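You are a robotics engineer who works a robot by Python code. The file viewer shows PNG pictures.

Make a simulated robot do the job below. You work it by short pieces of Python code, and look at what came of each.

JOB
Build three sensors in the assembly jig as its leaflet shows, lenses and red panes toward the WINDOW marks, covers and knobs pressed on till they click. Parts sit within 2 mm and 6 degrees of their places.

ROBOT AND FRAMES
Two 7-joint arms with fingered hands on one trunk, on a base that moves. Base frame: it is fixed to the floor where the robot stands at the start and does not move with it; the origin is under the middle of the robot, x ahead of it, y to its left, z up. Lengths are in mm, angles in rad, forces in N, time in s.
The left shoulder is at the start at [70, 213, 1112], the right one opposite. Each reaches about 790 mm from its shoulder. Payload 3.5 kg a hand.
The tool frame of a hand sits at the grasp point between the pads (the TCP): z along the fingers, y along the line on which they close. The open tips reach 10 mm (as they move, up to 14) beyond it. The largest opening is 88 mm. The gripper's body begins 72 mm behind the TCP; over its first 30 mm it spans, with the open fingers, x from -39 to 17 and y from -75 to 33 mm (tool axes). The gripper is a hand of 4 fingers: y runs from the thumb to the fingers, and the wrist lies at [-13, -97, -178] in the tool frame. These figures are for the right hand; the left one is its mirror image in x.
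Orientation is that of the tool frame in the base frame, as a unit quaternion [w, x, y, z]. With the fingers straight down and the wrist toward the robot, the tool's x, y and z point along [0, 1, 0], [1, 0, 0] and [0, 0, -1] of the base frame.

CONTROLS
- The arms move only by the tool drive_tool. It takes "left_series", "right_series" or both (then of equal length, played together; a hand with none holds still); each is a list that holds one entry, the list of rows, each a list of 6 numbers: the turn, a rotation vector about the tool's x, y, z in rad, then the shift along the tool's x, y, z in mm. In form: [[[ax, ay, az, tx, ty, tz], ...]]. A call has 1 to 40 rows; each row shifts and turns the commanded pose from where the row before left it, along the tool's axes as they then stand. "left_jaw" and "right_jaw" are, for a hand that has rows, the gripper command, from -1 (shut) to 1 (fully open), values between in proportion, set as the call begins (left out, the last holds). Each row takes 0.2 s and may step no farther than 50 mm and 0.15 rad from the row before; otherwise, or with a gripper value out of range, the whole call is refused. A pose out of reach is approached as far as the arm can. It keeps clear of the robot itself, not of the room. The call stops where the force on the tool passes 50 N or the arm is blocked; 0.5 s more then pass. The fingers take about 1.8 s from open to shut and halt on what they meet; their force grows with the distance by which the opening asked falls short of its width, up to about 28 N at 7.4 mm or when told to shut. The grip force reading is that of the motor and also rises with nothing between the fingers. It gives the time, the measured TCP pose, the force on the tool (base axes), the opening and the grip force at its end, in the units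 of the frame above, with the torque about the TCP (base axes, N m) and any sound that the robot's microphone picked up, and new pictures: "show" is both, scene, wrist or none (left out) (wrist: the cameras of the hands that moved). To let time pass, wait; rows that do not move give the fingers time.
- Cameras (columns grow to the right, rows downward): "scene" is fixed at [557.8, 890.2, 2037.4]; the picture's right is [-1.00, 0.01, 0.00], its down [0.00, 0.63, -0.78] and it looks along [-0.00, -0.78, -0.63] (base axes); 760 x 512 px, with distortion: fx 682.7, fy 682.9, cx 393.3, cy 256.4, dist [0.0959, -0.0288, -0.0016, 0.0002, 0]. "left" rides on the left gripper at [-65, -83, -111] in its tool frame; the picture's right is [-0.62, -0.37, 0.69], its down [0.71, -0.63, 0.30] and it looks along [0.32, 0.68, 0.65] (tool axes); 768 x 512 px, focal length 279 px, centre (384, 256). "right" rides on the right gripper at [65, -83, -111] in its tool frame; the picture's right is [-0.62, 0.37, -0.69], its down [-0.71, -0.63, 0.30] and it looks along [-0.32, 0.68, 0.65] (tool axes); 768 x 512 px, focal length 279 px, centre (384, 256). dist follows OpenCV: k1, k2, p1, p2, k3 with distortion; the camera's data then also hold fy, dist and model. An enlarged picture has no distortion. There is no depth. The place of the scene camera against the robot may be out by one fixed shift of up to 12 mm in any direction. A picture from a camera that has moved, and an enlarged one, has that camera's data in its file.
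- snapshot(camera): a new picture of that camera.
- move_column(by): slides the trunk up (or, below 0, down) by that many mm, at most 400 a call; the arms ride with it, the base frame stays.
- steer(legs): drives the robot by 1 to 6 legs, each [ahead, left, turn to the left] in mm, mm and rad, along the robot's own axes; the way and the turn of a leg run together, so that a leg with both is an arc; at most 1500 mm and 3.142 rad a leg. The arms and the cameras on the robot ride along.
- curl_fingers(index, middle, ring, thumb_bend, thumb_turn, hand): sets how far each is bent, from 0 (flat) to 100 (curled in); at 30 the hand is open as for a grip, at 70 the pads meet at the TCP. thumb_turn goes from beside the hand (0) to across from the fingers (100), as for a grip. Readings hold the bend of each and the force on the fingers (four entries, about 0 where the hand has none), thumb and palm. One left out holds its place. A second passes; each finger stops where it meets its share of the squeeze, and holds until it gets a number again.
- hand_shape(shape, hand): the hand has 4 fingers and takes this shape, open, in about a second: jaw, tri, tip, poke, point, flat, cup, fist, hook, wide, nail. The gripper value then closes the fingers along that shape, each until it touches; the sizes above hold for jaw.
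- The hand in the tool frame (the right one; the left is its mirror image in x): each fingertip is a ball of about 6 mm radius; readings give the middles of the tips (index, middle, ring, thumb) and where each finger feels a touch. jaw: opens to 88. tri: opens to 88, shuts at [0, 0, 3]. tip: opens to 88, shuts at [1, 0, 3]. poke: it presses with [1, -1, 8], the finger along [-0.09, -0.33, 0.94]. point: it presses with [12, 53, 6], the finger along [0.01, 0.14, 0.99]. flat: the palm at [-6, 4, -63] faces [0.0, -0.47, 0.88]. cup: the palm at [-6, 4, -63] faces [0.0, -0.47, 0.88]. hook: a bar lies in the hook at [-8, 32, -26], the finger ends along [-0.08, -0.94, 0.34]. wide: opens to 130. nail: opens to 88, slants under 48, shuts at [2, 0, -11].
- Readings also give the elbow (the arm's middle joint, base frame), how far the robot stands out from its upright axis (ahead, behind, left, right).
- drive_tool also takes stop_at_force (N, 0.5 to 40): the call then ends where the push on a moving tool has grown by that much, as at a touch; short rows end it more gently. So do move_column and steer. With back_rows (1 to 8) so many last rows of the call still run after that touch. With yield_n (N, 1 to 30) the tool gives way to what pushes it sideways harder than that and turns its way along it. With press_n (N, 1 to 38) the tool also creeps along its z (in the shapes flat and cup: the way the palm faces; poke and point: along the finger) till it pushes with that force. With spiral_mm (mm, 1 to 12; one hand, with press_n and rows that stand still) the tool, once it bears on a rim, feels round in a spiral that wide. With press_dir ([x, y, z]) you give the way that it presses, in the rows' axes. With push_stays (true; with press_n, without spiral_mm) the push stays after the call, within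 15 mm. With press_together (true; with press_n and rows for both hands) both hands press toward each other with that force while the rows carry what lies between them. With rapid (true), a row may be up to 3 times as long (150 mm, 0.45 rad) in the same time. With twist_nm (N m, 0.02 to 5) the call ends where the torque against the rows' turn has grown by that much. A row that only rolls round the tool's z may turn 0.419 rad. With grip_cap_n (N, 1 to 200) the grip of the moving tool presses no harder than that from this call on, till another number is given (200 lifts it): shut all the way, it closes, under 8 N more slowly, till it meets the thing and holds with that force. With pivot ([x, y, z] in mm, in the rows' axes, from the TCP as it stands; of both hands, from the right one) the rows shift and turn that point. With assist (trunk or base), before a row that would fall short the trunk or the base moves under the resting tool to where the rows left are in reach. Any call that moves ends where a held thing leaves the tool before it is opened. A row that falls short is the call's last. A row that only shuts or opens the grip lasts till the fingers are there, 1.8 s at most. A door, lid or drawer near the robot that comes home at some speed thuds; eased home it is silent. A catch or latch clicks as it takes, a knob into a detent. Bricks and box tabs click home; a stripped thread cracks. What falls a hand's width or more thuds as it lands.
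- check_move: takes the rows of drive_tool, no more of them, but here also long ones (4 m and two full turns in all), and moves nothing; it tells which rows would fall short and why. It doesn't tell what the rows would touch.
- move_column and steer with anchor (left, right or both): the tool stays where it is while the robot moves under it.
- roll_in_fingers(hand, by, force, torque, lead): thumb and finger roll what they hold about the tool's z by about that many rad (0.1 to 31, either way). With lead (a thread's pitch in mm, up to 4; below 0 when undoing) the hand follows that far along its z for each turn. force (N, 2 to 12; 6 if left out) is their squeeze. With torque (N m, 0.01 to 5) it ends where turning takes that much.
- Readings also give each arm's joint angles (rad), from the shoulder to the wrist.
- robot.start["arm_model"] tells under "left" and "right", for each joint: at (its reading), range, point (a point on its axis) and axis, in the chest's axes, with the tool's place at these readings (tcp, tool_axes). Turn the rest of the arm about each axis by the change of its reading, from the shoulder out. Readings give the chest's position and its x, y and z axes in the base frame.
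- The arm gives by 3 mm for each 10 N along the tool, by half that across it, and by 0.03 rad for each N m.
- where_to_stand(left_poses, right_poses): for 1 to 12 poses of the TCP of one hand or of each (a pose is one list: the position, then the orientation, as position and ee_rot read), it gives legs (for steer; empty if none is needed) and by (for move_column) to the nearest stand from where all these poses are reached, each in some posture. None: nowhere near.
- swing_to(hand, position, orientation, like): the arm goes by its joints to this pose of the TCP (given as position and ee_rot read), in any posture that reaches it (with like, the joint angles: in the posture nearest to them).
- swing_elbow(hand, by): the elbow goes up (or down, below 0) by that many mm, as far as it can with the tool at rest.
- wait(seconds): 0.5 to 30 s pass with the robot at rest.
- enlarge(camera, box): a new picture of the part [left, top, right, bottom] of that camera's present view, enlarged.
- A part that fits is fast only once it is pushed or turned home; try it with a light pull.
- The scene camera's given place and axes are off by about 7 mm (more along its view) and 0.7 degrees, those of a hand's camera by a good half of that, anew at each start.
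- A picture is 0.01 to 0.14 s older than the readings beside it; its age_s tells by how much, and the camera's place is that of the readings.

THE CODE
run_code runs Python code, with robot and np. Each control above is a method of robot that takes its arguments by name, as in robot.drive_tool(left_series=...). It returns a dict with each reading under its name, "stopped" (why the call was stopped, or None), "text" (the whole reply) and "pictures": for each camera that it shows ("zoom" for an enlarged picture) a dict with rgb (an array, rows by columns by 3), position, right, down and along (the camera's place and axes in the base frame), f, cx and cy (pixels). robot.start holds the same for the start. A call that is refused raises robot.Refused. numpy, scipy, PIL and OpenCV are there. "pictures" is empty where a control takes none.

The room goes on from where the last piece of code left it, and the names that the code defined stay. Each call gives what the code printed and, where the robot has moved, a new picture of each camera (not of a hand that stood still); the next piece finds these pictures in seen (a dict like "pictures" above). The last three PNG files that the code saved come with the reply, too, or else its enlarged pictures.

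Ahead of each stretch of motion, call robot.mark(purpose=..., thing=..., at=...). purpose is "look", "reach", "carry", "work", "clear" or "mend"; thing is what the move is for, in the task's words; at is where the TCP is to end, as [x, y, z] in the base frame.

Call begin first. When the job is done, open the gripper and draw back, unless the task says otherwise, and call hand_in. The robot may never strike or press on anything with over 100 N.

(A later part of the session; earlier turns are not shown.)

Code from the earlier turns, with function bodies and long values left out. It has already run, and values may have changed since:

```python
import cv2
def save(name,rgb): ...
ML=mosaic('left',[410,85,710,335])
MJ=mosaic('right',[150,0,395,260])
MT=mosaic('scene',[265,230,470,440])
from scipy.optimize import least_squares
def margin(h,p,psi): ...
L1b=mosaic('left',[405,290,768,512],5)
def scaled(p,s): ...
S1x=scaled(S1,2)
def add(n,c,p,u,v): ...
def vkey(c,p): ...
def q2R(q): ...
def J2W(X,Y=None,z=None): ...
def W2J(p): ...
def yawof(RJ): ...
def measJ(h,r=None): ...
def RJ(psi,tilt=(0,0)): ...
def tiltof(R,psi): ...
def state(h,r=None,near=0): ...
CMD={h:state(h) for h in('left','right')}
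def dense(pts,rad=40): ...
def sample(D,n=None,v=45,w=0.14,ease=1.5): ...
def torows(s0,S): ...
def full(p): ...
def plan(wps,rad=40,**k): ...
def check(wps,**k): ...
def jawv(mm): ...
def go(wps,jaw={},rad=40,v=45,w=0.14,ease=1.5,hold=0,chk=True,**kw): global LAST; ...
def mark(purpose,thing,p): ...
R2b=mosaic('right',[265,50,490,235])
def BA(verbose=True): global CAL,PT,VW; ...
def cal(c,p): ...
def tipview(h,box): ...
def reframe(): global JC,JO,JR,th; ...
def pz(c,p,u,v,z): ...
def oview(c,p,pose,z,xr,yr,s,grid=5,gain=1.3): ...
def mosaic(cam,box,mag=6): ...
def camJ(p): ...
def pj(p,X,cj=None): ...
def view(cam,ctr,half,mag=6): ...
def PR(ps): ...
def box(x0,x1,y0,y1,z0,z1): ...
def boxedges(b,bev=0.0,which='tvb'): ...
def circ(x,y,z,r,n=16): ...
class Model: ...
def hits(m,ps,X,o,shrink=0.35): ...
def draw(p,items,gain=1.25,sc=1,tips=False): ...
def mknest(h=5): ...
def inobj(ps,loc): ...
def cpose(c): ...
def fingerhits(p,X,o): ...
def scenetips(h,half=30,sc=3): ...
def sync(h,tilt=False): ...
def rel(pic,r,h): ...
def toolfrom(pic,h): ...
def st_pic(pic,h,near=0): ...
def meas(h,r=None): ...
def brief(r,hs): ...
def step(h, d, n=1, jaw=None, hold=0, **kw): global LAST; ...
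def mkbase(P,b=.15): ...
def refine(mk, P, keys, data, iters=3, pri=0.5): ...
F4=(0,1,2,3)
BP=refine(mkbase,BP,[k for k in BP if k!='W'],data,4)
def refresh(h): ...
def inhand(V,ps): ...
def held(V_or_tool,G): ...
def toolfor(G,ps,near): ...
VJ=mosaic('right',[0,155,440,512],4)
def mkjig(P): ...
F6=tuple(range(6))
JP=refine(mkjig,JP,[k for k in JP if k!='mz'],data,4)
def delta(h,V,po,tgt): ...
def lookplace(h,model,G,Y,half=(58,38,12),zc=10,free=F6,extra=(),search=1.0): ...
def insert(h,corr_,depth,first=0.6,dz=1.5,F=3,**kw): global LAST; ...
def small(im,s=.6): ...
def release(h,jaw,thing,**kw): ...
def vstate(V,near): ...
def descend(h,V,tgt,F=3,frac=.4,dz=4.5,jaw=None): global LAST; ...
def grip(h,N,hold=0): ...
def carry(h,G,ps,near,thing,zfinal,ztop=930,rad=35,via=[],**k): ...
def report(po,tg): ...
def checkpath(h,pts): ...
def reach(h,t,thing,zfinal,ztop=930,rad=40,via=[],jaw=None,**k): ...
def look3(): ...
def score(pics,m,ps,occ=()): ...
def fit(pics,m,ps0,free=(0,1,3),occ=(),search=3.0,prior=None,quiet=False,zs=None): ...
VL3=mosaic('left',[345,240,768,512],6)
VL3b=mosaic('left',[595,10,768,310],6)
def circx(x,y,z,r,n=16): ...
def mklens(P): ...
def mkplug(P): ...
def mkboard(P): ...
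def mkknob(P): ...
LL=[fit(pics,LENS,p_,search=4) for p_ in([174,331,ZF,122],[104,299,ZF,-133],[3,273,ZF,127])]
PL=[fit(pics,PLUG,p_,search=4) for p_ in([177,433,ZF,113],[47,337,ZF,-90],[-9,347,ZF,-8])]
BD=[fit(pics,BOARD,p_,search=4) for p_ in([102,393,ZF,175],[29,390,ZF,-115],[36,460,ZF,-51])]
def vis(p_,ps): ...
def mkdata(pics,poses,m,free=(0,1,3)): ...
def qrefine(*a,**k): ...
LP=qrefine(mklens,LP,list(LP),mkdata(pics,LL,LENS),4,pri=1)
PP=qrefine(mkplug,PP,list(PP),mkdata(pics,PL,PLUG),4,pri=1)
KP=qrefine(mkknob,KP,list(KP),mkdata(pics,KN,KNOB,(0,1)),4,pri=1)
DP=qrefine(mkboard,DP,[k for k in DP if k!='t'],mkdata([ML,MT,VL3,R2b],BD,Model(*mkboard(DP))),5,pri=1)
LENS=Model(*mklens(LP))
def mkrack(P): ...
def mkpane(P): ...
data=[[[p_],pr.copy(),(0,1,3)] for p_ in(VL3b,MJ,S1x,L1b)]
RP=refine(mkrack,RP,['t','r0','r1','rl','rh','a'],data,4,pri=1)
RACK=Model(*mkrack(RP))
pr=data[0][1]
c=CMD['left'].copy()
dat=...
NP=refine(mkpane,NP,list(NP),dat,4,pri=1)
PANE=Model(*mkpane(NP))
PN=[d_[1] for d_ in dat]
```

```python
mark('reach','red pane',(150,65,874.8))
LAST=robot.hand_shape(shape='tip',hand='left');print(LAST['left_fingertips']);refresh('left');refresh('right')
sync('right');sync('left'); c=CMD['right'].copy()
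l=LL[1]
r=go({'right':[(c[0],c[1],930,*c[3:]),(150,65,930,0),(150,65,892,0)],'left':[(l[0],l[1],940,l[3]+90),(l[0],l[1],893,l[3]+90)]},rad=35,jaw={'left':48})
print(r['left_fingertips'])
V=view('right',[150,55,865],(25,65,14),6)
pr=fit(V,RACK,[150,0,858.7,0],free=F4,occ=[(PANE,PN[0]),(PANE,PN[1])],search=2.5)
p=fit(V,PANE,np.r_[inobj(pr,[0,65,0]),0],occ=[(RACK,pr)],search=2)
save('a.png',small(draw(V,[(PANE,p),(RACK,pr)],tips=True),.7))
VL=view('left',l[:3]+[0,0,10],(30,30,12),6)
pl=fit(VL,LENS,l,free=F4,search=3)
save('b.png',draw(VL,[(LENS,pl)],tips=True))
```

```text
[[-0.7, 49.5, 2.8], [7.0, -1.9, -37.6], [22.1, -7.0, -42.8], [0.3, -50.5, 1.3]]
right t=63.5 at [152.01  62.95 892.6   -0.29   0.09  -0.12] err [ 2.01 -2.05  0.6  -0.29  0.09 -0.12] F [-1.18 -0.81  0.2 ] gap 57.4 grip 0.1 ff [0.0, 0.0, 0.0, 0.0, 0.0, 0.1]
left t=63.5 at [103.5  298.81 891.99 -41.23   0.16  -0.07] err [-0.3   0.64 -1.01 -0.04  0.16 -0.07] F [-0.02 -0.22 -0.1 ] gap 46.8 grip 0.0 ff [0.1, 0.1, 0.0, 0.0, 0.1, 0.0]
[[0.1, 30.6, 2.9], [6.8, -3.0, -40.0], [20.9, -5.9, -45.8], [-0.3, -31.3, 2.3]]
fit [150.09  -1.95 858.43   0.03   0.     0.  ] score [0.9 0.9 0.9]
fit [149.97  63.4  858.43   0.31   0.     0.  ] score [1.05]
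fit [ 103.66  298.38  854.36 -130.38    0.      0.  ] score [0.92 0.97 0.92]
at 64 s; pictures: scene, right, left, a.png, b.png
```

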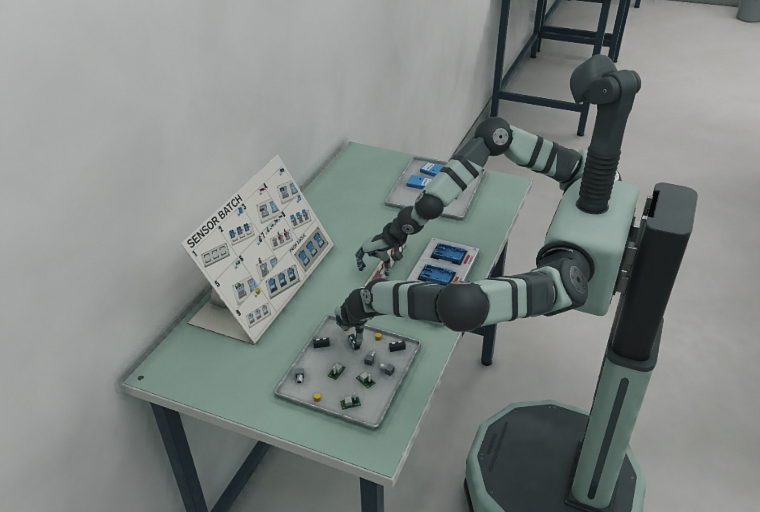

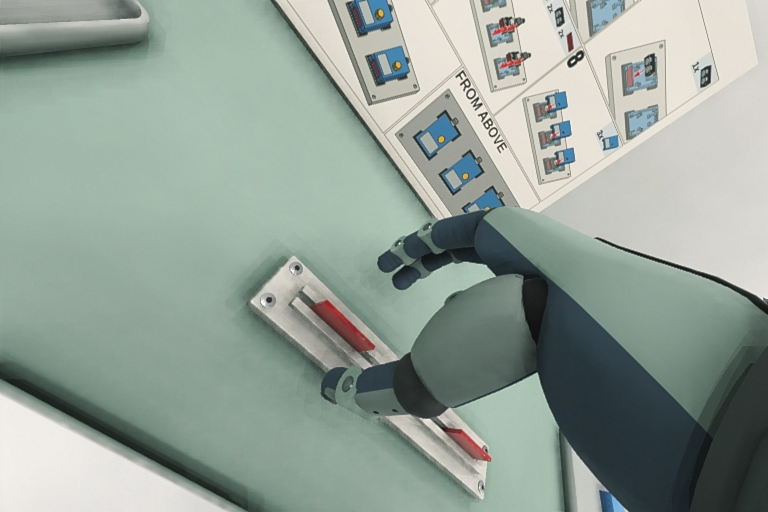

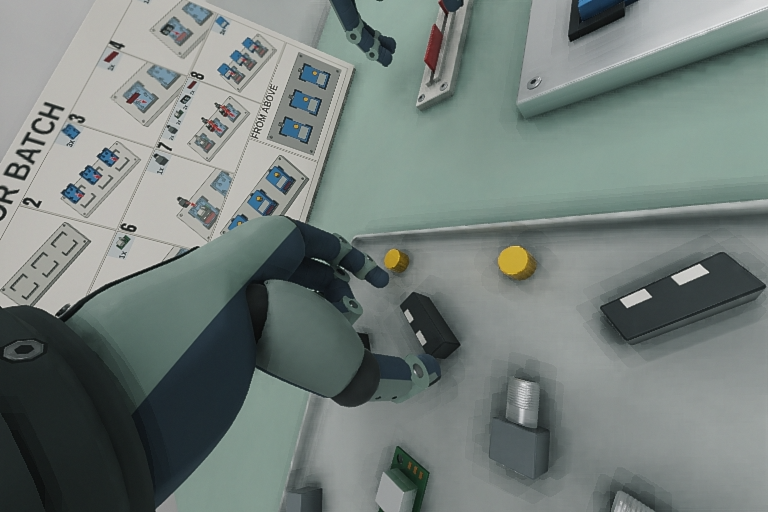

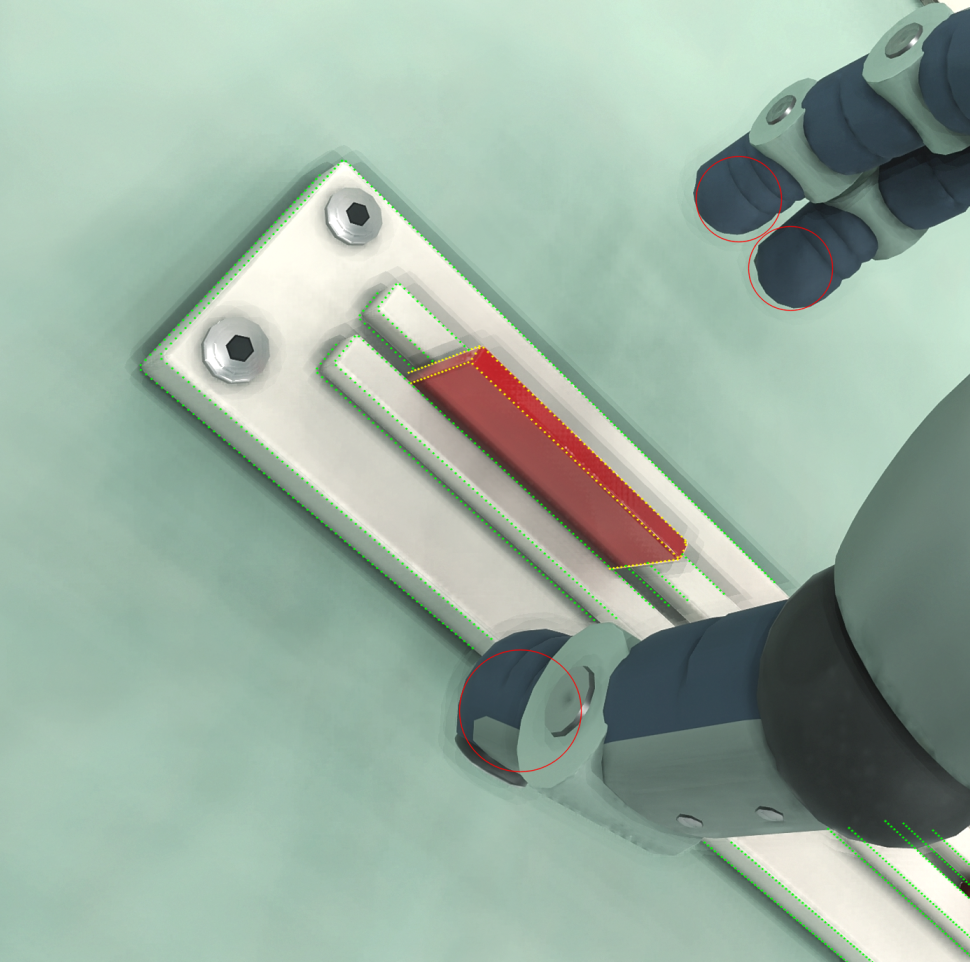

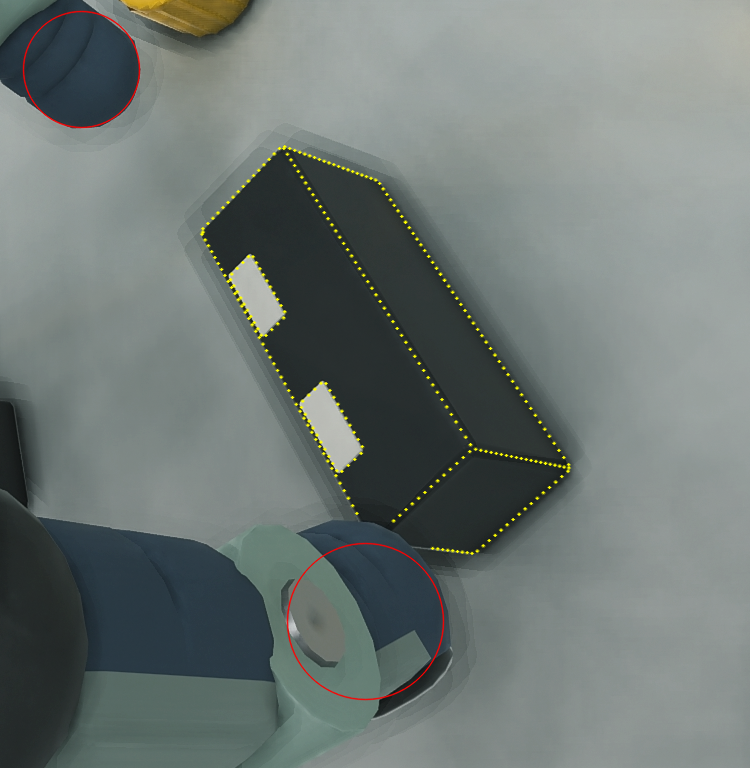

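```python
r=descend('right',V,[p[0]+.5,p[1],p[2]+16.0,0],jaw=18,frac=.6)
assert not r['stopped']
print(r['right_fingertips'])
r=grip('right',6)
V=view('right',[150,65,868],(16,30,12),6)
pr=fit(V,RACK,pr,free=F4,occ=[(PANE,p)],search=2.5)
po=fit(V,PANE,np.r_[inobj(pr,[0,65.3,0]),0],free=(0,1,3,4,5),occ=[(RACK,pr)],search=1.5); G=inhand(V,po);print(G[0])
save('a.png',draw(V,[(PANE,po),(RACK,pr)],tips=True))
```

```text
right t=65.0 at [149.43  64.63 872.97   0.08   0.05   0.4 ] err [ 0.97 -0.81 -0.86 -0.21  0.14  0.28] F [-0.13 -0.48 -0.1 ] gap 19.0 grip 0.0 ff [0.0, 0.0, 0.0, 0.1, 0.0, 0.0]
want [150.47  63.4  874.43   0.     0.     0.  ]
[[6.9, 13.0, 3.3], [-7.0, 13.2, 3.2], [-21.4, -6.0, -47.3], [0.3, -14.5, 2.2]]
right t=66.7 at [149.75  64.6  873.05   0.1    0.02   0.38] err [ 1.28 -0.85 -0.78 -0.19  0.11  0.26] F [0.91 0.16 0.  ] gap 0.1 grip 6.1 ff [1.8, 3.6, 0.0, 0.1, 4.7, 0.1]
[[8.0, 4.8, 2.9], [-6.7, 3.3, 3.7], [-20.8, -6.1, -49.6], [0.3, -8.4, 2.0]] [[7.8, -0.2, 3.0], [-6.5, -0.5, 3.4], None, [0.1, -2.5, 1.9]]
fit [148.99   0.02 857.67  -0.     0.     0.  ] score [0.82 0.82 0.82]
fit [153.12  62.22 857.67  -4.68  -6.13 -13.2 ] score [0.79]
[-2.48  3.37 15.36]
at 67 s; pictures: scene, right, a.png
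```

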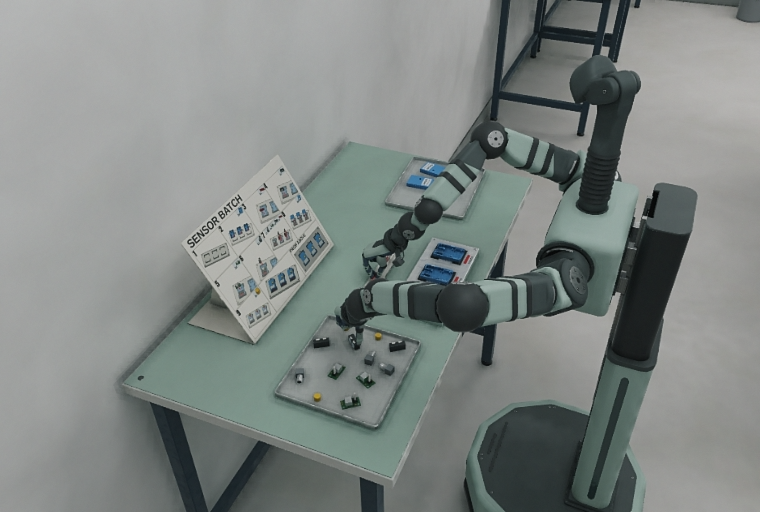

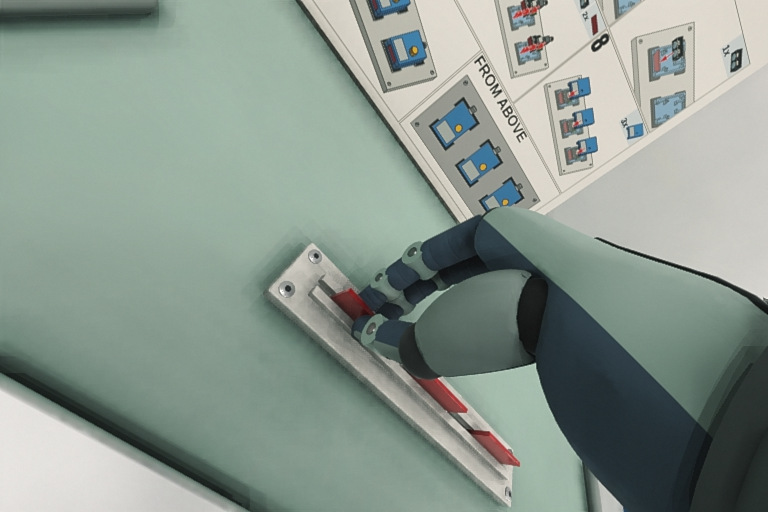

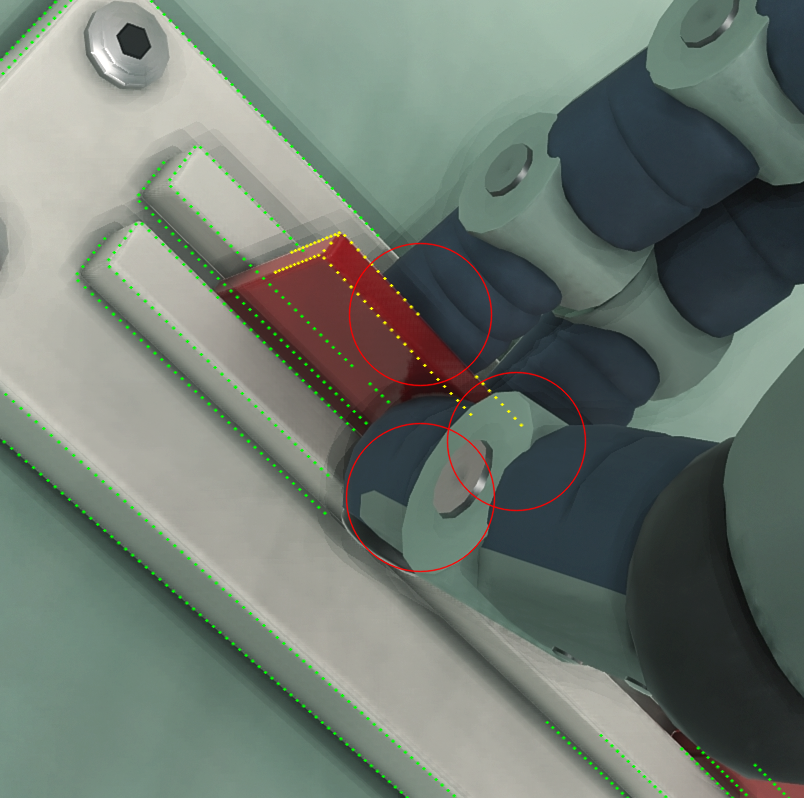

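```python
b=dict(robot.snapshot(camera='left')['pictures']['left']);b['cam']='left'
for P_ in([-33,100,880],[-33,120,880],[-33,80,890],[0,100,870],[150,65,870]): print(P_,pj(b,np.array(P_,float)))
VLp=view('left',[150,65,868],(25,35,20),6); VSp=view('scene',[150,65,868],(30,40,20),6)
prl=fit(VLp,RACK,[150,0,858.7,0],free=(0,1,2),search=2.5); prs=fit(VSp,RACK,[150,0,858.7,0],free=(0,1),search=2.5)
p0=[*inobj(pr,[0,65.3,0]),0]
po=fit(V,PANE,p0,free=(0,1,3,5),occ=[(RACK,pr)],search=1.0,prior={0:.4,3:1.5,5:6}); print(inhand(V,po)[0])
a=draw(VLp,[(RACK,prl),(PANE,[*inobj(prl,[0,65.3,0]),0])],sc=2);b_=draw(VSp,[(RACK,prs),(PANE,[*inobj(prs,[0,65.3,0]),0])],sc=3)
def hcat(*ims):
    H=max(i.shape[0] for i in ims); return np.hstack([np.pad(i,((0,H-i.shape[0]),(0,4),(0,0))) for i in ims])
save('a.png',hcat(a,b_)); save('b.png',draw(V,[(PANE,po)]))
```

```text
[-33, 100, 880] [ 824.07 -181.14]
[-33, 120, 880] [ 830.19 -143.94]
[-33, 80, 890] [ 828.03 -256.7 ]
[0, 100, 870] [684.66 -70.48]
[150, 65, 870] [432.95  46.15]
fit [147.63   3.94 860.56   0.     0.     0.  ] score [0.73 0.73 0.73]
fit [149.86   0.29 858.7    0.     0.     0.  ] score [0.63]
fit [149.08  65.26 857.67  -1.68   0.    -0.43] score [0.76]
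[ 0.56 -0.66 15.38]
at 67 s; pictures: a.png, b.png
```

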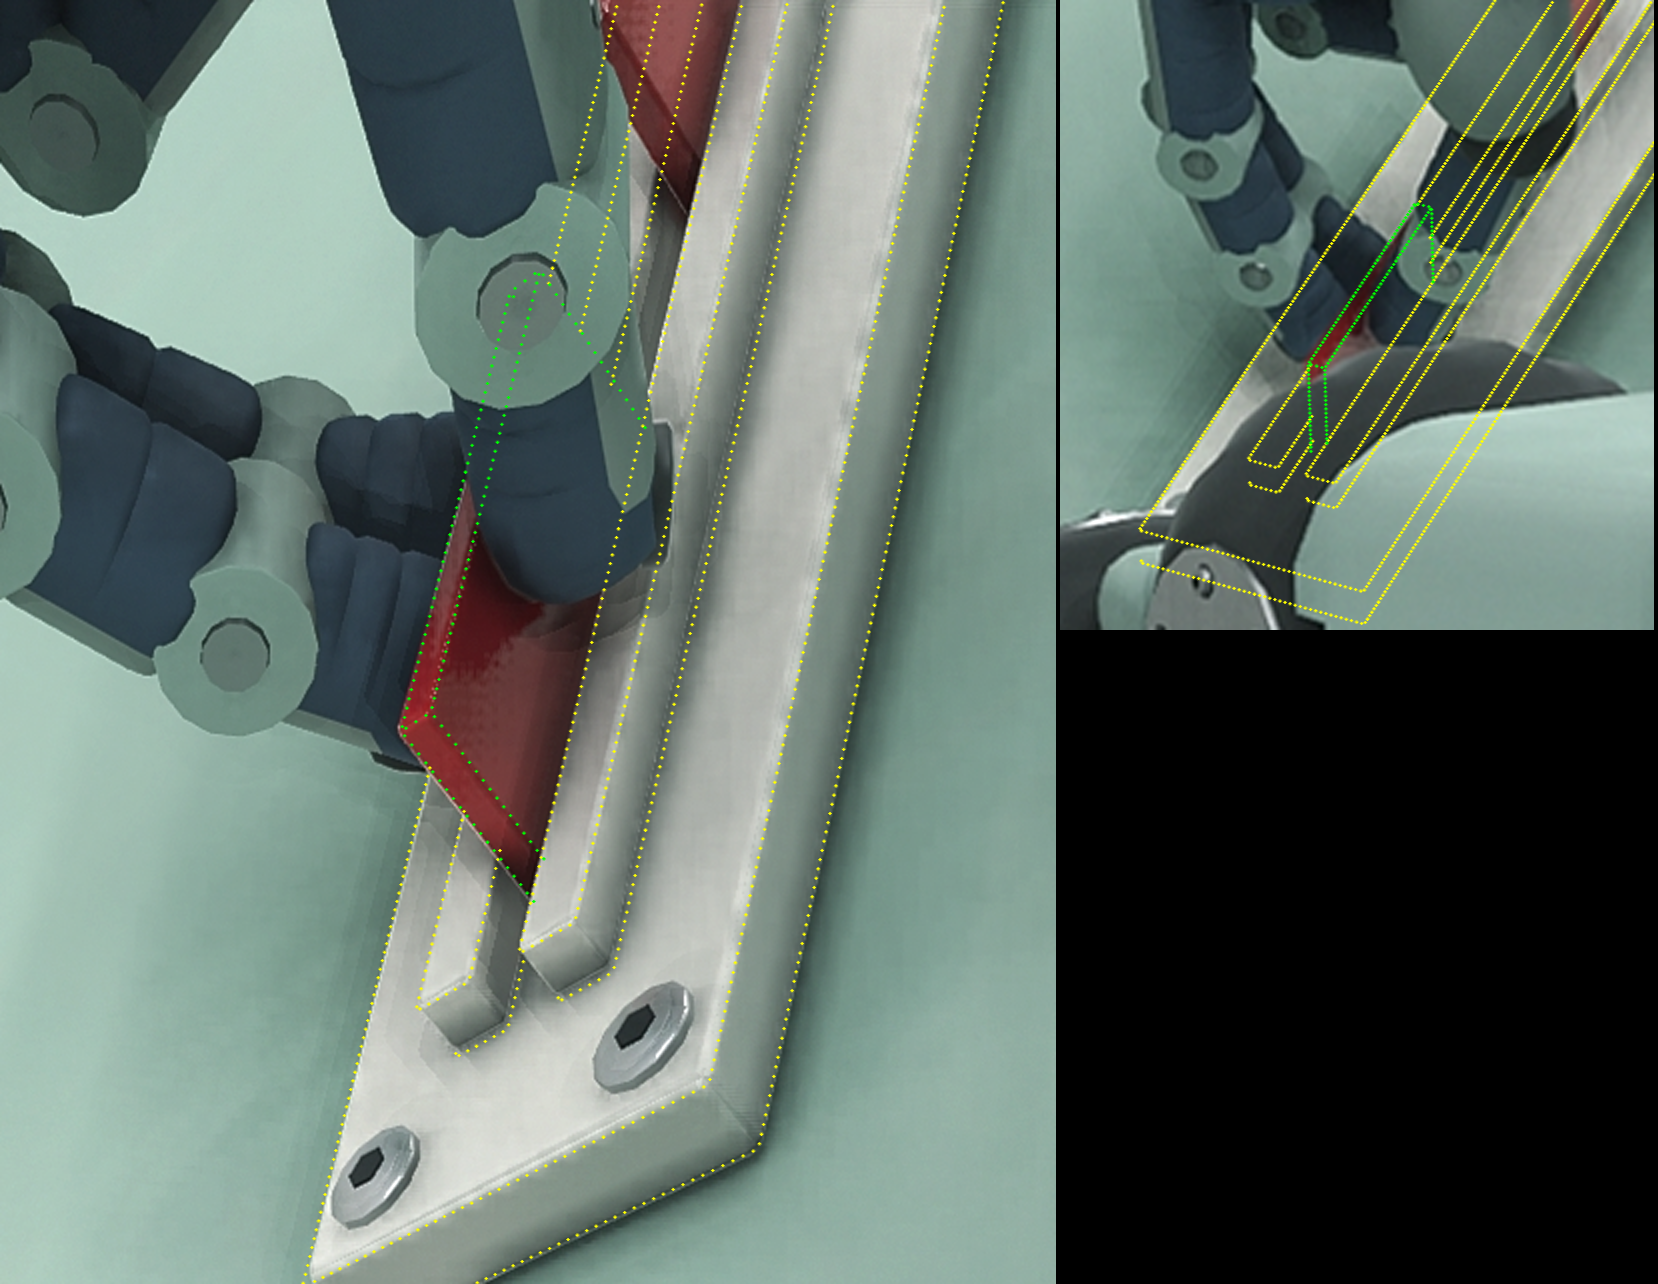

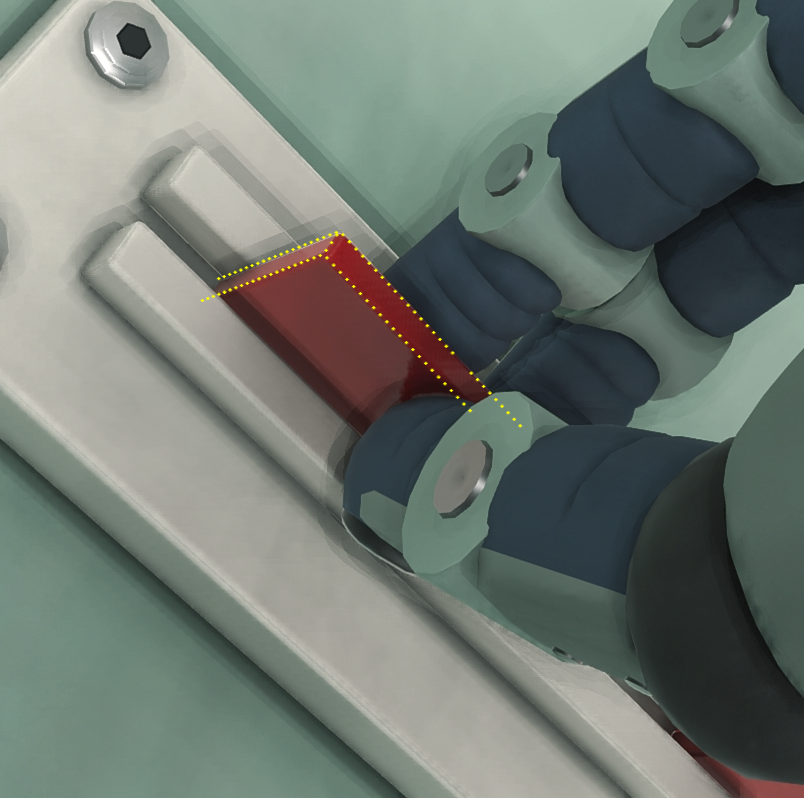

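```python
Gp=inhand(V,po); Vp0=V
pl=fit(VL,LENS,[pl[0],pl[1],854.8,pl[3]],free=(0,1,3),search=1.5)
mark('reach','lens block',(pl[0],pl[1],870.5))
r=descend('left',VL,[pl[0],pl[1],pl[2]+15.8,pl[3]+90])
assert not r['stopped']
r=grip('left',7)
VL=view('left',pl[:3]+[0,0,10],(26,26,12),6)
pl2=fit(VL,LENS,pl,free=(0,1,3,4,5),search=2.5); Gl=inhand(VL,pl2); print(Gl[0])
fit(VL,LENS,pl2,free=F6,search=0)
save('a.png',draw(VL,[(LENS,pl2)],tips=True))
```

```text
fit [ 103.14  298.54  854.8  -130.46    0.      0.  ] score [0.94]
left t=68.2 at [103.22 295.86 870.22 -40.53  -0.16   0.33] err [-0.22 -2.04 -1.4  -0.1  -0.    0.26] F [ 0.11  0.26 -0.1 ] gap 46.8 grip 0.0 ff [0.0, 0.0, 0.0, 0.0, 0.0, 0.0]
want [103.14 298.54 870.6  -40.46   0.     0.  ]
left t=69.3 at [103.19 295.95 870.32 -40.5   -0.18   0.32] err [-0.25 -1.95 -1.29 -0.08 -0.02  0.25] F [-0.26 -0.43  0.5 ] gap 34.4 grip 6.9 ff [4.7, 0.0, 0.0, 0.1, 4.7, 0.0]
[[0.2, 22.5, 3.4], [6.6, -2.6, -40.1], [21.2, -6.5, -47.7], [0.3, -24.1, 3.0]] [[0.5, 18.7, 3.2], None, None, [0.1, -19.0, 3.3]]
fit [ 103.39  296.72  854.8  -129.7    -0.67    1.85] score [0.9]
[ 0.62 -0.4  15.53]
fit [ 102.68  296.87  855.5  -129.5    -1.15    2.16] score [0.88]
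at 69 s; pictures: scene, left, a.png
```

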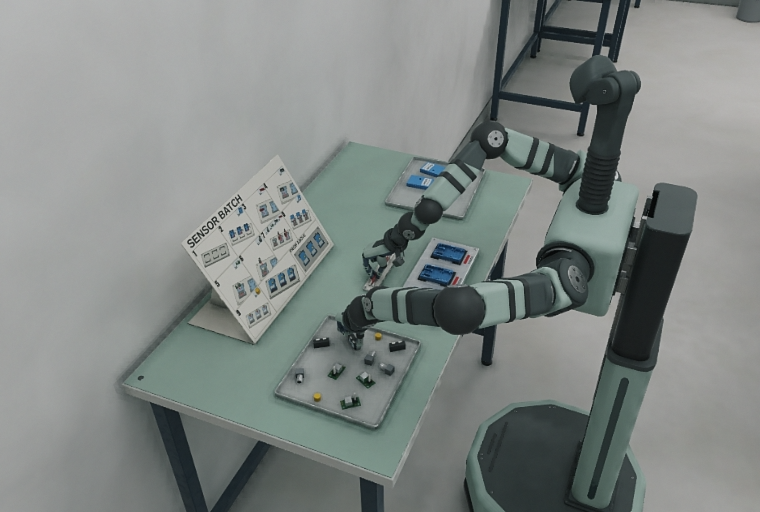

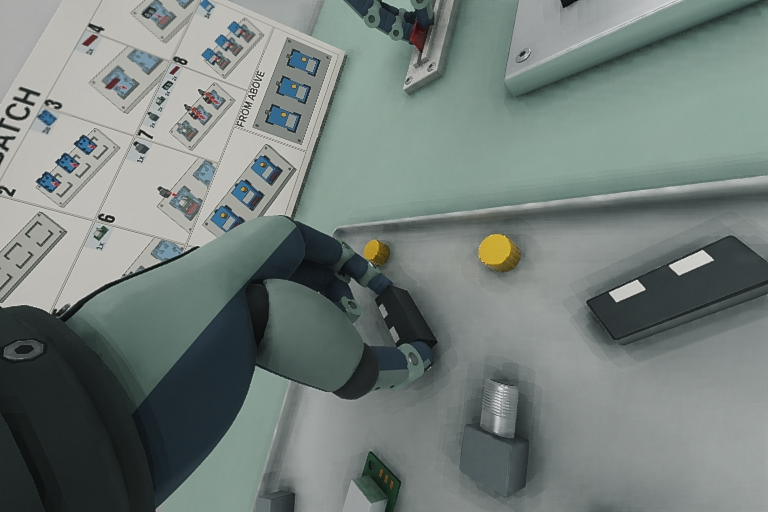

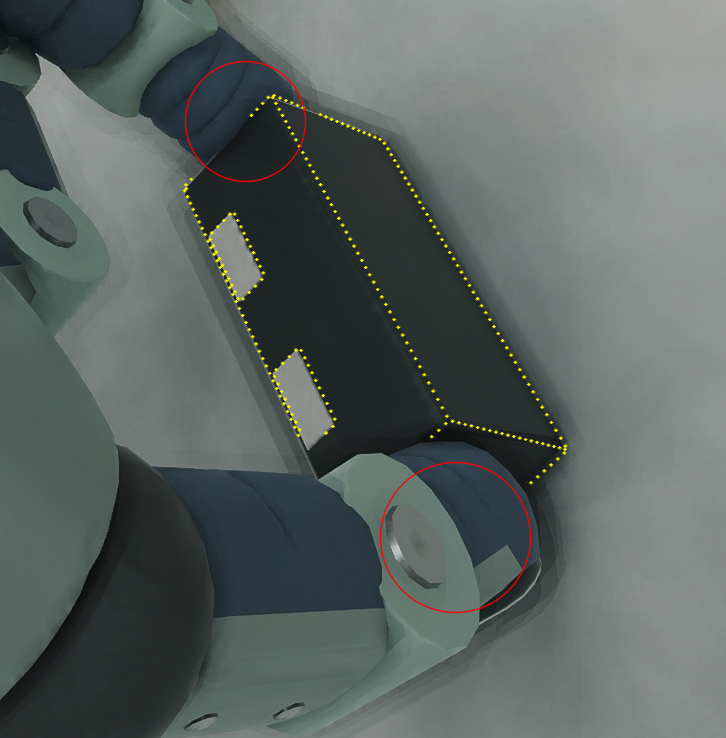

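```python
VL0=[v for v in [VL]]
W1=mosaic('left',[575,225,768,355],6); W2=mosaic('left',[450,365,540,505],6); W3=mosaic('left',[330,440,415,512],6)
LP['w']=19.0;LENS=Model(*mklens(LP))
data=[[[W1],fit(W1,LENS,LL[2],free=F4),F4],[[VL],fit(VL,LENS,[*pl2[:4]],free=F4,search=1),F4]]
for p_ in(ML,VL3,R2b,VJ):
    for ps in LL:
        if vis(p_,ps): data.append([[p_],fit(p_,LENS,ps,search=2.5,quiet=True),(0,1,3)])
LP=refine(mklens,LP,[k for k in LP if k!='w'],data,4,pri=1);LENS=Model(*mklens(LP))
pl2=fit(VL,LENS,data[1][1],free=F6,search=0)
PP['w']=9.0;PLUG=Model(*mkplug(PP))
data=[[[W2],fit(W2,PLUG,PL[1],free=(0,1,3)),(0,1,3)]]
for p_ in(ML,VL3,R2b,MT):
    for ps in PL:
        if vis(p_,ps): data.append([[p_],fit(p_,PLUG,ps,search=2.5,quiet=True),(0,1,3)])
PP=qrefine(mkplug,PP,[k for k in PP if k!='w'],data,4,pri=1);PLUG=Model(*mkplug(PP))
save('a.png',hcat(draw(W1,[(LENS,fit(W1,LENS,LL[2],free=F4))]),draw(W2,[(PLUG,data[0][1])])))
```

```text
fit [  2.67 271.23 852.87 126.     0.     0.  ] score [0.77 0.82 0.78]
fit [ 104.8   296.34  853.36 -130.01    0.      0.  ] score [0.88]
{'d': 6.58, 'w': 19.0, 'h': 17.1, 'm0': -6.34, 'm1': -2.8, 'my0': 3.99, 'my1': 11.96, 'lo': 0.62, 'ly': 7.98, 'lz': 8.58, 'lr': 6.85} mad 0.10645913423506213
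[  2.62 271.43 854.14 126.06   0.     0.  ]
[ 104.34  296.24  853.75 -130.      0.      0.  ]
[174.3  331.14 855.3  122.53   0.     0.  ]
[ 103.26  298.46  855.3  -130.44    0.      0.  ]
[  2.12 272.82 855.3  126.01   0.     0.  ]
[175.32 330.46 855.3  122.54   0.     0.  ]
[ 104.28  297.44  855.3  -130.59    0.      0.  ]
[  3.47 272.15 855.3  126.16   0.     0.  ]
[174.33 329.78 855.3  122.5    0.     0.  ]
[ 103.47  297.29  855.3  -132.37    0.      0.  ]
[  2.6  271.17 855.3  126.06   0.     0.  ]
[  1.14 272.27 855.3  126.05   0.     0.  ]
fit [ 101.09  297.17  856.81 -128.77   -2.63    2.6 ] score [0.91]
fit [ 45.94 335.61 855.3  -87.35   0.     0.  ] score [0.56]
{'d': 7.99, 'w': 9.0, 'h': 17.04, 'e': 25.27, 'z': 8.73, 'r': 4.48, 'ri': 4.43} mad 0.11541047920361983
fit [  2.51 271.51 854.7  126.07   0.     0.  ] score [0.9 0.9 0.9]
at 69 s; pictures: a.png
```

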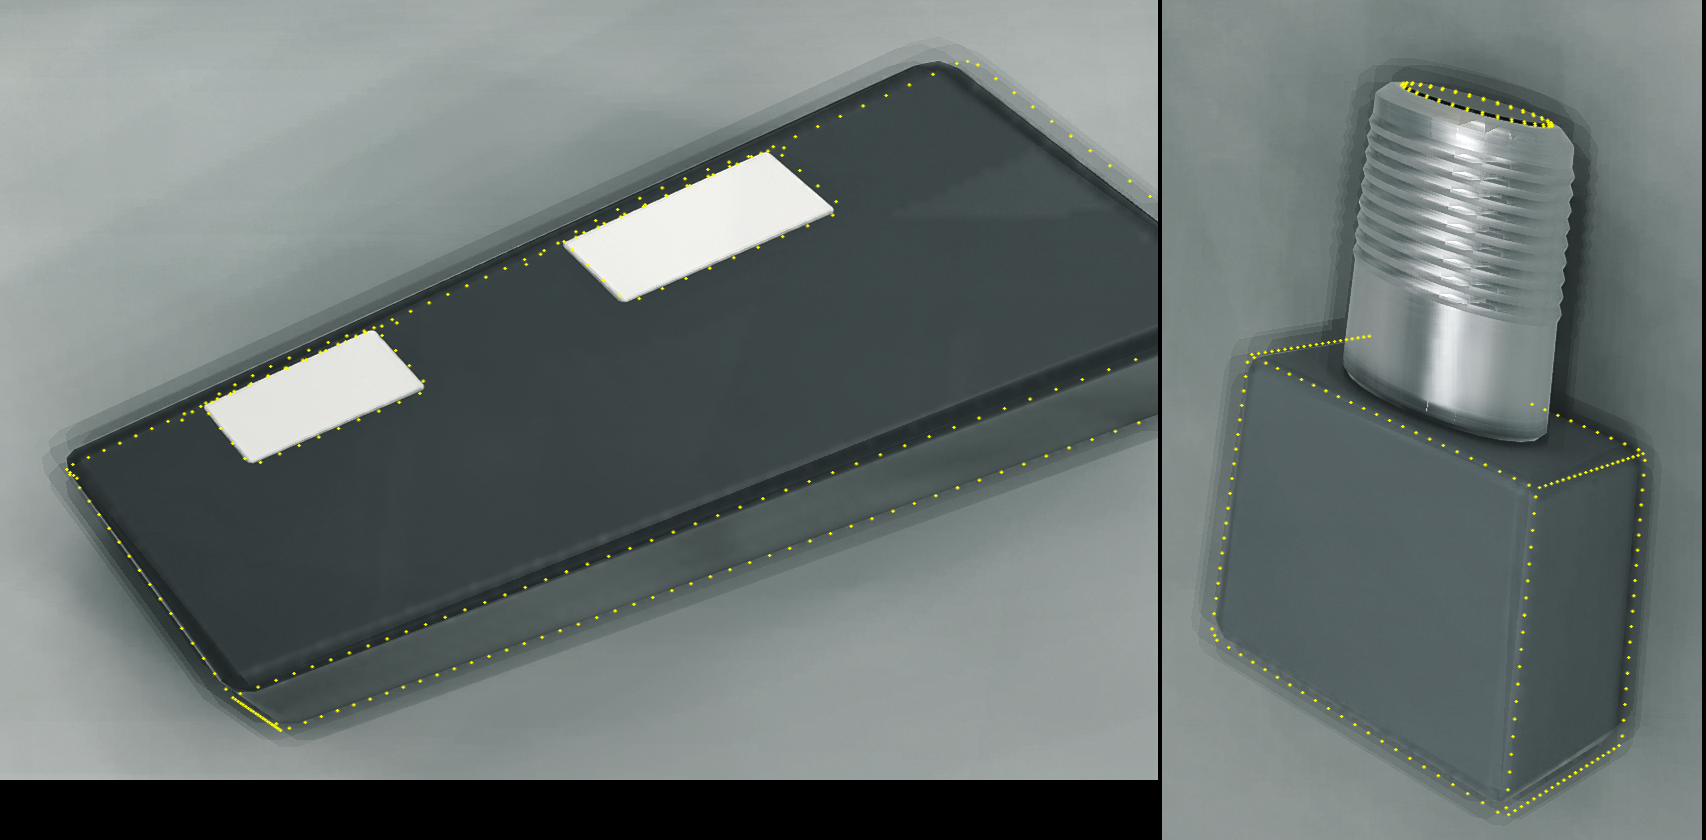

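```python
DARK=np.array([1,1,1.])/3**.5; BRIGHT=-DARK; RED=np.array([-.8,.45,.4]); BLUE=np.array([.8,0,-.6]); YEL=np.array([-.45,-.2,.87]); GREEN=np.array([.8,.2,.56]); ANY=np.zeros(3)
def eg(a,b,rho=0,n1=None,n2=None,out=None,col=ANY,w=1,kind=0):
    Z=np.zeros(3); return dict(a=np.array(a,float),b=np.array(b,float),rho=rho,n1=Z if n1 is None else np.array(n1,float),n2=Z if n2 is None else np.array(n2,float),out=Z if out is None else np.array(out,float),col=col,w=w,kind=kind)
# kind 0: plain line, 1: rounded edge between two faces (silhouette only), 2: cylinder side, 3: mark on a face, 4: crease (both faces seen)
def rbox(b,rho,col,crease=0,skip=''):
    lo,hi=b[0]+rho,b[1]-rho;E=[];I=np.eye(3)
    for ax in range(3):
        i,j=[k for k in range(3) if k!=ax]
        for si in(0,1):
            for sj in(0,1):
                if 'b' in skip and j==2 and sj==0: continue
                a=lo.copy();a[i]=(lo,hi)[si][i];a[j]=(lo,hi)[sj][j];c=a.copy();c[ax]=hi[ax];n1=I[i]*(2*si-1);n2=I[j]*(2*sj-1)
                E.append(eg(a,c,rho,n1,n2,col=col,kind=1))
                if crease: E.append(eg(a,c,rho,n1,n2,w=crease,kind=4))
    return E
def poly(P,n,col,w=1,hole=False):
    P=np.array(P,float);c=P.mean(0);E=[]
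    for a,b in zip(P,np.roll(P,-1,0)):
        o=np.cross(b-a,n);o/=np.linalg.norm(o);o*=np.sign(o@((a+b)/2-c));E.append(eg(a,b,0,n,out=o,col=col,w=w,kind=3))
    return E
def ring(c,r,ax,n=16):
    i,j=[k for k in range(3) if k!=ax];a=np.arange(n)*2*np.pi/n;P=np.tile(np.array(c,float),(n,1));k=r/np.cos(np.pi/n);P[:,i]+=k*np.cos(a);P[:,j]+=k*np.sin(a);return P
def cyl(c0,c1,r,ax,col,rho=.3,n=16,ends=(0,1),crease=0):
    c0=np.array(c0,float);c1=np.array(c1,float);I=np.eye(3)[ax];E=[eg(c0+I*rho,c1-I*rho,r,out=np.array([s,0,0.]),col=col,kind=2) for s in(1,-1)]
    for e in ends:
        s=2*e-1;c=(c0,c1)[e]-s*I*rho;P=ring(c,r-rho,ax,n)
        for a,b in zip(P,np.roll(P,-1,0)):
            nn=(a+b)/2-c;nn/=np.linalg.norm(nn);E.append(eg(a,b,rho,nn,s*I,col=col,kind=1))
            if crease: E.append(eg(a,b,rho,nn,s*I,w=crease,kind=4))
    return E
class Model:
    def __init__(s,solids,edges,step=0.7,ns=None):
        s.solids=np.array(solids);E=[e if isinstance(e,dict) else eg(*e) for e in edges]
        s.ns=ns or [max(1,int(np.linalg.norm(e['a']-e['b'])/step)) for e in E]
        s.P=np.concatenate([e['a']+np.outer((np.arange(n)+.5)/n,e['b']-e['a']) for e,n in zip(E,s.ns)])
        rep=lambda f:np.repeat(np.array([f(e) for e in E]),s.ns,0)
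        s.T=rep(lambda e:(e['b']-e['a'])/np.linalg.norm(e['b']-e['a']))
        for k in('rho','n1','n2','out','col','w','kind'): setattr(s,k,rep(lambda e:e[k]))
    def seen(s,ps,o):
        R=PR(ps);v=(o-ps[:3])@R-s.P;v/=np.linalg.norm(v,axis=1)[:,None];d1=(v*s.n1).sum(1);d2=(v*s.n2).sum(1);k=s.kind
        n=np.cross(s.T,v);n/=np.linalg.norm(n,axis=1)[:,None]+1e-12
        sg=np.where(k==1,np.sign((n*(s.n1+s.n2)).sum(1)),np.where(k==2,s.out[:,0],np.where(k==3,np.sign((n*s.out).sum(1)),1)));n*=sg[:,None]
        ok=np.where(k==1,d1*d2<0,np.where(k==3,d1>.12,np.where(k==4,(d1>.1)&(d2>.1),True)))
        off=np.where((k==4)[:,None],(s.n1+s.n2)/2**.5,n)*s.rho[:,None]
        return off,n,ok
def grads(p):
    if 'g' not in p:
        im=cv2.GaussianBlur(np.sqrt(p['rgb'].astype(np.float32)+10),(0,0),1.0); p['g']=(cv2.Sobel(im,cv2.CV_32F,1,0)/8,cv2.Sobel(im,cv2.CV_32F,0,1)/8)
    return p['g']
def samp(p,cj,m,ps,occ=()):
    off,nn,ok=m.seen(ps,cj[0]);R=PR(ps);X=(m.P+off)@R.T+ps[:3];uv=pj(p,X,cj);H,W=p['rgb'].shape[:2]
    ok=ok&(uv[:,0]>4)&(uv[:,0]<W-5)&(uv[:,1]>4)&(uv[:,1]<H-5);i=np.where(ok)[0]
    if len(i):
        h=hits(m,ps,X[i],cj[0])|fingerhits(p,X[i],cj[0])
        for mm,pp in occ: h|=hits(mm,full(np.array(pp,float)),X[i],cj[0],-0.3)
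        i=i[~h]
    t=pj(p,X[i]+m.T[i]@R.T*.1,cj)-uv[i];t/=np.linalg.norm(t,axis=1)[:,None]+1e-12;n=np.c_[-t[:,1],t[:,0]]
    n*=np.sign(((pj(p,X[i]+nn[i]@R.T*.1,cj)-uv[i])*n).sum(1)+1e-12)[:,None]
    return i,off[i],uv[i],n
def resp(p,uv,n,col):
    g=grads(p);u=uv[...,0].astype(np.float32);v=uv[...,1].astype(np.float32)
    d=cv2.remap(g[0],u,v,1)*n[:,None,0:1]+cv2.remap(g[1],u,v,1)*n[:,None,1:2]
    return np.where((np.abs(col).sum(1)>0)[:,None],np.maximum((d*col[:,None,:]).sum(-1),0),np.linalg.norm(d,axis=-1))
def match(p,cj,m,ps,occ,rng):
    i,off,uv,n=samp(p,cj,m,ps,occ)
    if not len(i): return None
    k=np.linalg.norm(pj(p,ps[:3]+np.cross(ps[:3]-cj[0],[0,0,1])/np.linalg.norm((ps[:3]-cj[0])[:2]),cj)-pj(p,ps[:3],cj))
    rg=max(rng*k,2.5);s=np.arange(-rg,rg+.01,.25);g=resp(p,uv[:,None]+n[:,None]*s[None,:,None],n,m.col[i]);j=g.argmax(1);pk=g.max(1);gd=(j>0)&(j<len(s)-1)&(pk>.06)
    return (p,cj,i[gd],off[gd],uv[gd]+n[gd]*s[j[gd],None],n[gd],m.w[i[gd]]*(np.minimum(pk[gd],.6)/.6)**.7/k)
def score(pics,m,ps,occ=()):
    tot=0;N=0
    for p in pics:
        i,off,uv,n=samp(p,camJ(p),m,ps,occ)
        if len(i): tot+=(np.sqrt(resp(p,uv[:,None]+n[:,None]*np.array([-1.2,0,1.2])[None,:,None],n,m.col[i]).max(1))*m.w[i]).sum();N+=m.w[i].sum()
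    return tot/max(N,1)
def _fit(pics,m,ps0,free,occ,search,prior,ref=None):
    ps=ps0.copy();free=list(free);D=[(p,camJ(p)) for p in pics];ref=ps0 if ref is None else ref
    if search:
        S=[samp(p,cj,m,ps,occ) for p,cj in D];best=(-1,ps);g=np.arange(-search,search+.01,.2 if search<5 else .35);G_=np.array([(a,b,0) for a in g for b in g])
        for dy in (np.linspace(-1,1,2*int(search/.7)+1)*search*getattr(m,'ys',1) if 3 in free and search>=.7 else [0]):
            q=ps.copy();q[3]+=dy;sc=np.zeros(len(G_))
            for (p,cj),(i,off,uv,n) in zip(D,S):
                st=max(1,len(i)//250)
                if len(i): X=((m.P[i]+off)[::st]@PR(q).T+q[:3])[:,None]+G_[None]; sc+=st*(np.sqrt(resp(p,pj(p,X,cj),n[::st],m.col[i][::st]))*m.w[i][::st,None]).sum(0)
            j=np.argmax(sc)
            if sc[j]>best[0]: q[:3]+=G_[j];best=(sc[j],q)
        ps=best[1]
    for rng in(.8,.6,.45,.3):
        M=[a for a in (match(p,cj,m,ps,occ,rng) for p,cj in D) if a is not None]
        if not M: return ps
        def res(x):
            q=ps.copy();q[free]=x;R=PR(q);r=[((pj(p,(m.P[i]+off)@R.T+q[:3],cj)-tg)*n).sum(1)*w for p,cj,i,off,tg,n,w in M]
            for a,sg in (prior or {}).items(): r.append(np.full(16,(q[a]-ref[a])/sg*.04))
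            return np.concatenate(r)
        ps[free]=least_squares(res,ps[free],loss='cauchy',f_scale=.12).x
    return ps
def fit(pics,m,ps0,free=(0,1,3),occ=(),search=3.0,prior=None,quiet=False,zs=None):
    if isinstance(pics,dict): pics=[pics]
    ps0=full(np.array(ps0,float)); C=[]
    if zs is None: zs=(0,-1.2,1.2) if (2 in free and search>=2) else (0,)
    for dz in zs:
        p=_fit(pics,m,ps0+[0,0,dz,0,0,0],free,occ,search,prior,ps0)
        if search: p=_fit(pics,m,p,free,occ,.6,prior,ps0)
        C.append((score(pics,m,p,occ),p))
    sc,p=max(C,key=lambda c:c[0])
    if not quiet: print('fit',p,'score',np.round([c[0] for c in C],3))
    return p
def draw(p,items,gain=1.25,sc=1,tips=False):
    im=np.clip(p['rgb']*gain,0,255).astype(np.uint8);im=cv2.resize(im,None,fx=sc,fy=sc,interpolation=cv2.INTER_CUBIC) if sc!=1 else im;cj=camJ(p)
    for k,(m,ps) in enumerate(items):
        i,off,uv,n=samp(p,cj,m,full(np.array(ps,float)),[it for j,it in enumerate(items) if j!=k])
        for u,v in (uv+.5)*sc-.5: cv2.circle(im,(int(round(u*16)),int(round(v*16))),17,[(255,255,0),(0,255,0),(255,0,255),(255,120,0)][k%4],-1,cv2.LINE_AA,4)
    if tips:
        t,R=p['tool']
        for tip in p['tips']:
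            P=t+R@tip;u,v=(pj(p,P,cj)+.5)*sc
            if tip[2]>-20: cv2.circle(im,(int(u),int(v)),int(5.5*sc*p['f']/((P-cj[0])@cj[1][:,2])),(255,0,0),1,cv2.LINE_AA)
    return im
def refine(mk,P,keys,data,iters=4,pri=1,show=False):
    P=dict(P)
    for it in range(iters):
        m=Model(*mk(P));B0=m.P;dB=np.array([(Model(*mk({**P,k:P[k]+.01}),ns=m.ns).P-B0)/.01 for k in keys]);M=[]
        for di,d in enumerate(data):
            occ=d[3] if len(d)>3 else ()
            if len(d[2]): d[1]=fit(d[0],m,d[1],free=d[2],search=0,quiet=True,occ=occ)
            for p in d[0]:
                a=match(p,camJ(p),m,d[1],occ,(.8,.6,.45,.35,.35,.3)[it])
                if a is not None: M.append((di,)+a)
        of=np.cumsum([len(keys)]+[len(d[2]) for d in data])
        def res(x):
            B=B0+np.tensordot(x[:len(keys)],dB,1);r=[x[:len(keys)]*.1/pri]
            for di,p,cj,i,off,tg,n,w in M:
                q=data[di][1].copy();q[list(data[di][2])]+=x[of[di]:of[di+1]];r.append(((pj(p,(B[i]+off)@PR(q).T+q[:3],cj)-tg)*n).sum(1)*w)
            return np.concatenate(r)
        s_=least_squares(res,np.zeros(of[-1]),loss='cauchy',f_scale=.1)
        for k,v in zip(keys,s_.x): P[k]=round(float(P[k]+v),2)
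        for di,d in enumerate(data): d[1][list(d[2])]+=s_.x[of[di]:of[di+1]]
    print(P,'mad %.3f'%np.median(np.abs(s_.fun)))
    if show: [print(d[1]) for d in data]
    return P
UP=np.array([0,0,1.])
def mklens(P):
    g=type('o',(),P);B=box(-g.d,g.d,-g.w,g.w,0,g.h);E=rbox(B,.8,DARK)
    for s in(1,-1):
        E+=poly([(x,s*y,g.h+g.mz) for x,y in((g.m0,g.my0),(g.m1,g.my0),(g.m1,g.my1),(g.m0,g.my1))],UP,BRIGHT)
        E+=poly(ring((-g.d-g.lo,s*g.ly,g.lz),g.lr,0,24),np.array([-1.,0,0]),BRIGHT,.7)
    return [B],E
def mkplug(P):
    g=type('o',(),P);B=box(-g.d,g.d,-g.w,g.w,0,g.h);r=g.r
    E=rbox(B,.8,DARK,.3)+cyl((g.d,0,g.z),(g.e,0,g.z),r,0,ANY,.8,ends=())+poly(ring((g.e,0,g.z),g.ri,0,16),np.array([1.,0,0]),DARK)
    E+=[eg(a,b,w=.6) for P_ in[ring((g.d,0,g.z),r,0,20)] for a,b in zip(P_,np.roll(P_,-1,0))]
    return [B]+[box(g.d-1,g.e,-r*a,r*a,g.z-r*b,g.z+r*b) for a,b in((.96,.3),(.74,.74),(.3,.96))],E
def mkboard(P):
    g=type('o',(),P);B=box(-g.d,g.d,-g.w,g.w,0,g.t);C=box(g.c0,g.c1,g.cy0,g.cy1,g.t,g.ch);Q=box(g.sx-g.q,g.sx+g.q,g.sy-g.q,g.sy+g.q,g.t,g.qh)
    E=rbox(B,.15,GREEN)+rbox(C,.4,ANY,.4,'b')+rbox(Q,.4,DARK,0,'b')+cyl((g.sx,g.sy,g.qh),(g.sx,g.sy,g.sh),g.sr,2,BRIGHT,.5,12,ends=(1,))
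    for s in(1,-1): E+=poly(ring((g.hx,s*g.hy,g.t),g.hr,2,16),UP,ANY,.7)
    r=g.sr;return [B,C,Q]+[box(g.sx-r*a,g.sx+r*a,g.sy-r*b,g.sy+r*b,g.t,g.sh) for a,b in((1,.4),(.8,.8),(.4,1))],E
def mkknob(P):
    g=type('o',(),P);r=g.r
    return [box(-r*a,r*a,-r*b,r*b,0,g.h) for a,b in((.97,.27),(.73,.73),(.27,.97))],cyl((0,0,0),(0,0,g.h),r,2,YEL,.3,32,crease=.5)
def mkpane(P):
    g=type('o',(),P);B=box(-g.d,g.d,-g.w,g.w,0,g.h);return [B],rbox(B,.4,RED,.3)
def mkcov(P):
    g=type('o',(),P);B=box(-38,38,-26,26,0,g.h);E=rbox(B,.3,ANY,.4)
    E+=poly([(x,y,g.h+.1) for x,y in((g.l0,-g.lw),(g.l1,-g.lw),(g.l1,g.lw),(g.l0,g.lw))],UP,-BLUE)+poly(ring((g.hx,g.hy,g.h),g.hr,2,20),UP,DARK)
    return [B],E
BASE=Model(*mkbase(BP));JIG=Model(*mkjig(JP));RACK=Model(*mkrack(RP));PANE=Model(*mkpane(NP))
LP=dict(d=7,w=19,h=17.2,m0=-6.2,m1=-2.7,my0=4,my1=12,mz=.1,lo=.3,ly=8,lz=8.55,lr=6.85);LENS=Model(*mklens(LP));LENS.ys=1.5
data=[[[W1],fit(W1,LENS,[2.5,271.5,854.7,126],free=F4),F4],[[VL],fit(VL,LENS,[103.4,296.7,854.8,-130],free=F4,search=2),F4]]
for p_ in(ML,VL3,R2b,VJ):
    for ps in LL:
        if vis(p_,ps): data.append([[p_],fit(p_,LENS,ps,search=2.5,quiet=True),(0,1,3)])
LP=refine(mklens,LP,[k for k in LP if k not in('w','mz')],data,4);LENS=Model(*mklens(LP));print(data[0][1],data[1][1])
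pl2=fit(VL,LENS,data[1][1],free=F6,search=0)
save('a.png',hcat(draw(W1,[(LENS,data[0][1])]),draw(VL,[(LENS,pl2)])))
```

```text
fit [  2.87 270.84 852.48 126.08   0.     0.  ] score [1.09 1.09 1.09]
fit [ 105.95  296.39  851.99 -130.15    0.      0.  ] score [1.1 1.1 1.1]
{'d': 6.86, 'w': 19, 'h': 16.98, 'm0': -6.08, 'm1': -2.54, 'my0': 3.96, 'my1': 12.05, 'mz': 0.1, 'lo': 0.14, 'ly': 8.06, 'lz': 8.49, 'lr': 6.86} mad 0.058
[  2.89 270.88 853.09 126.07   0.     0.  ] [ 104.33  296.4   853.94 -130.08    0.      0.  ]
fit [ 104.33  296.42  853.79 -129.82   -0.52   -0.43] score [1.12]
at 69 s; pictures: a.png
```

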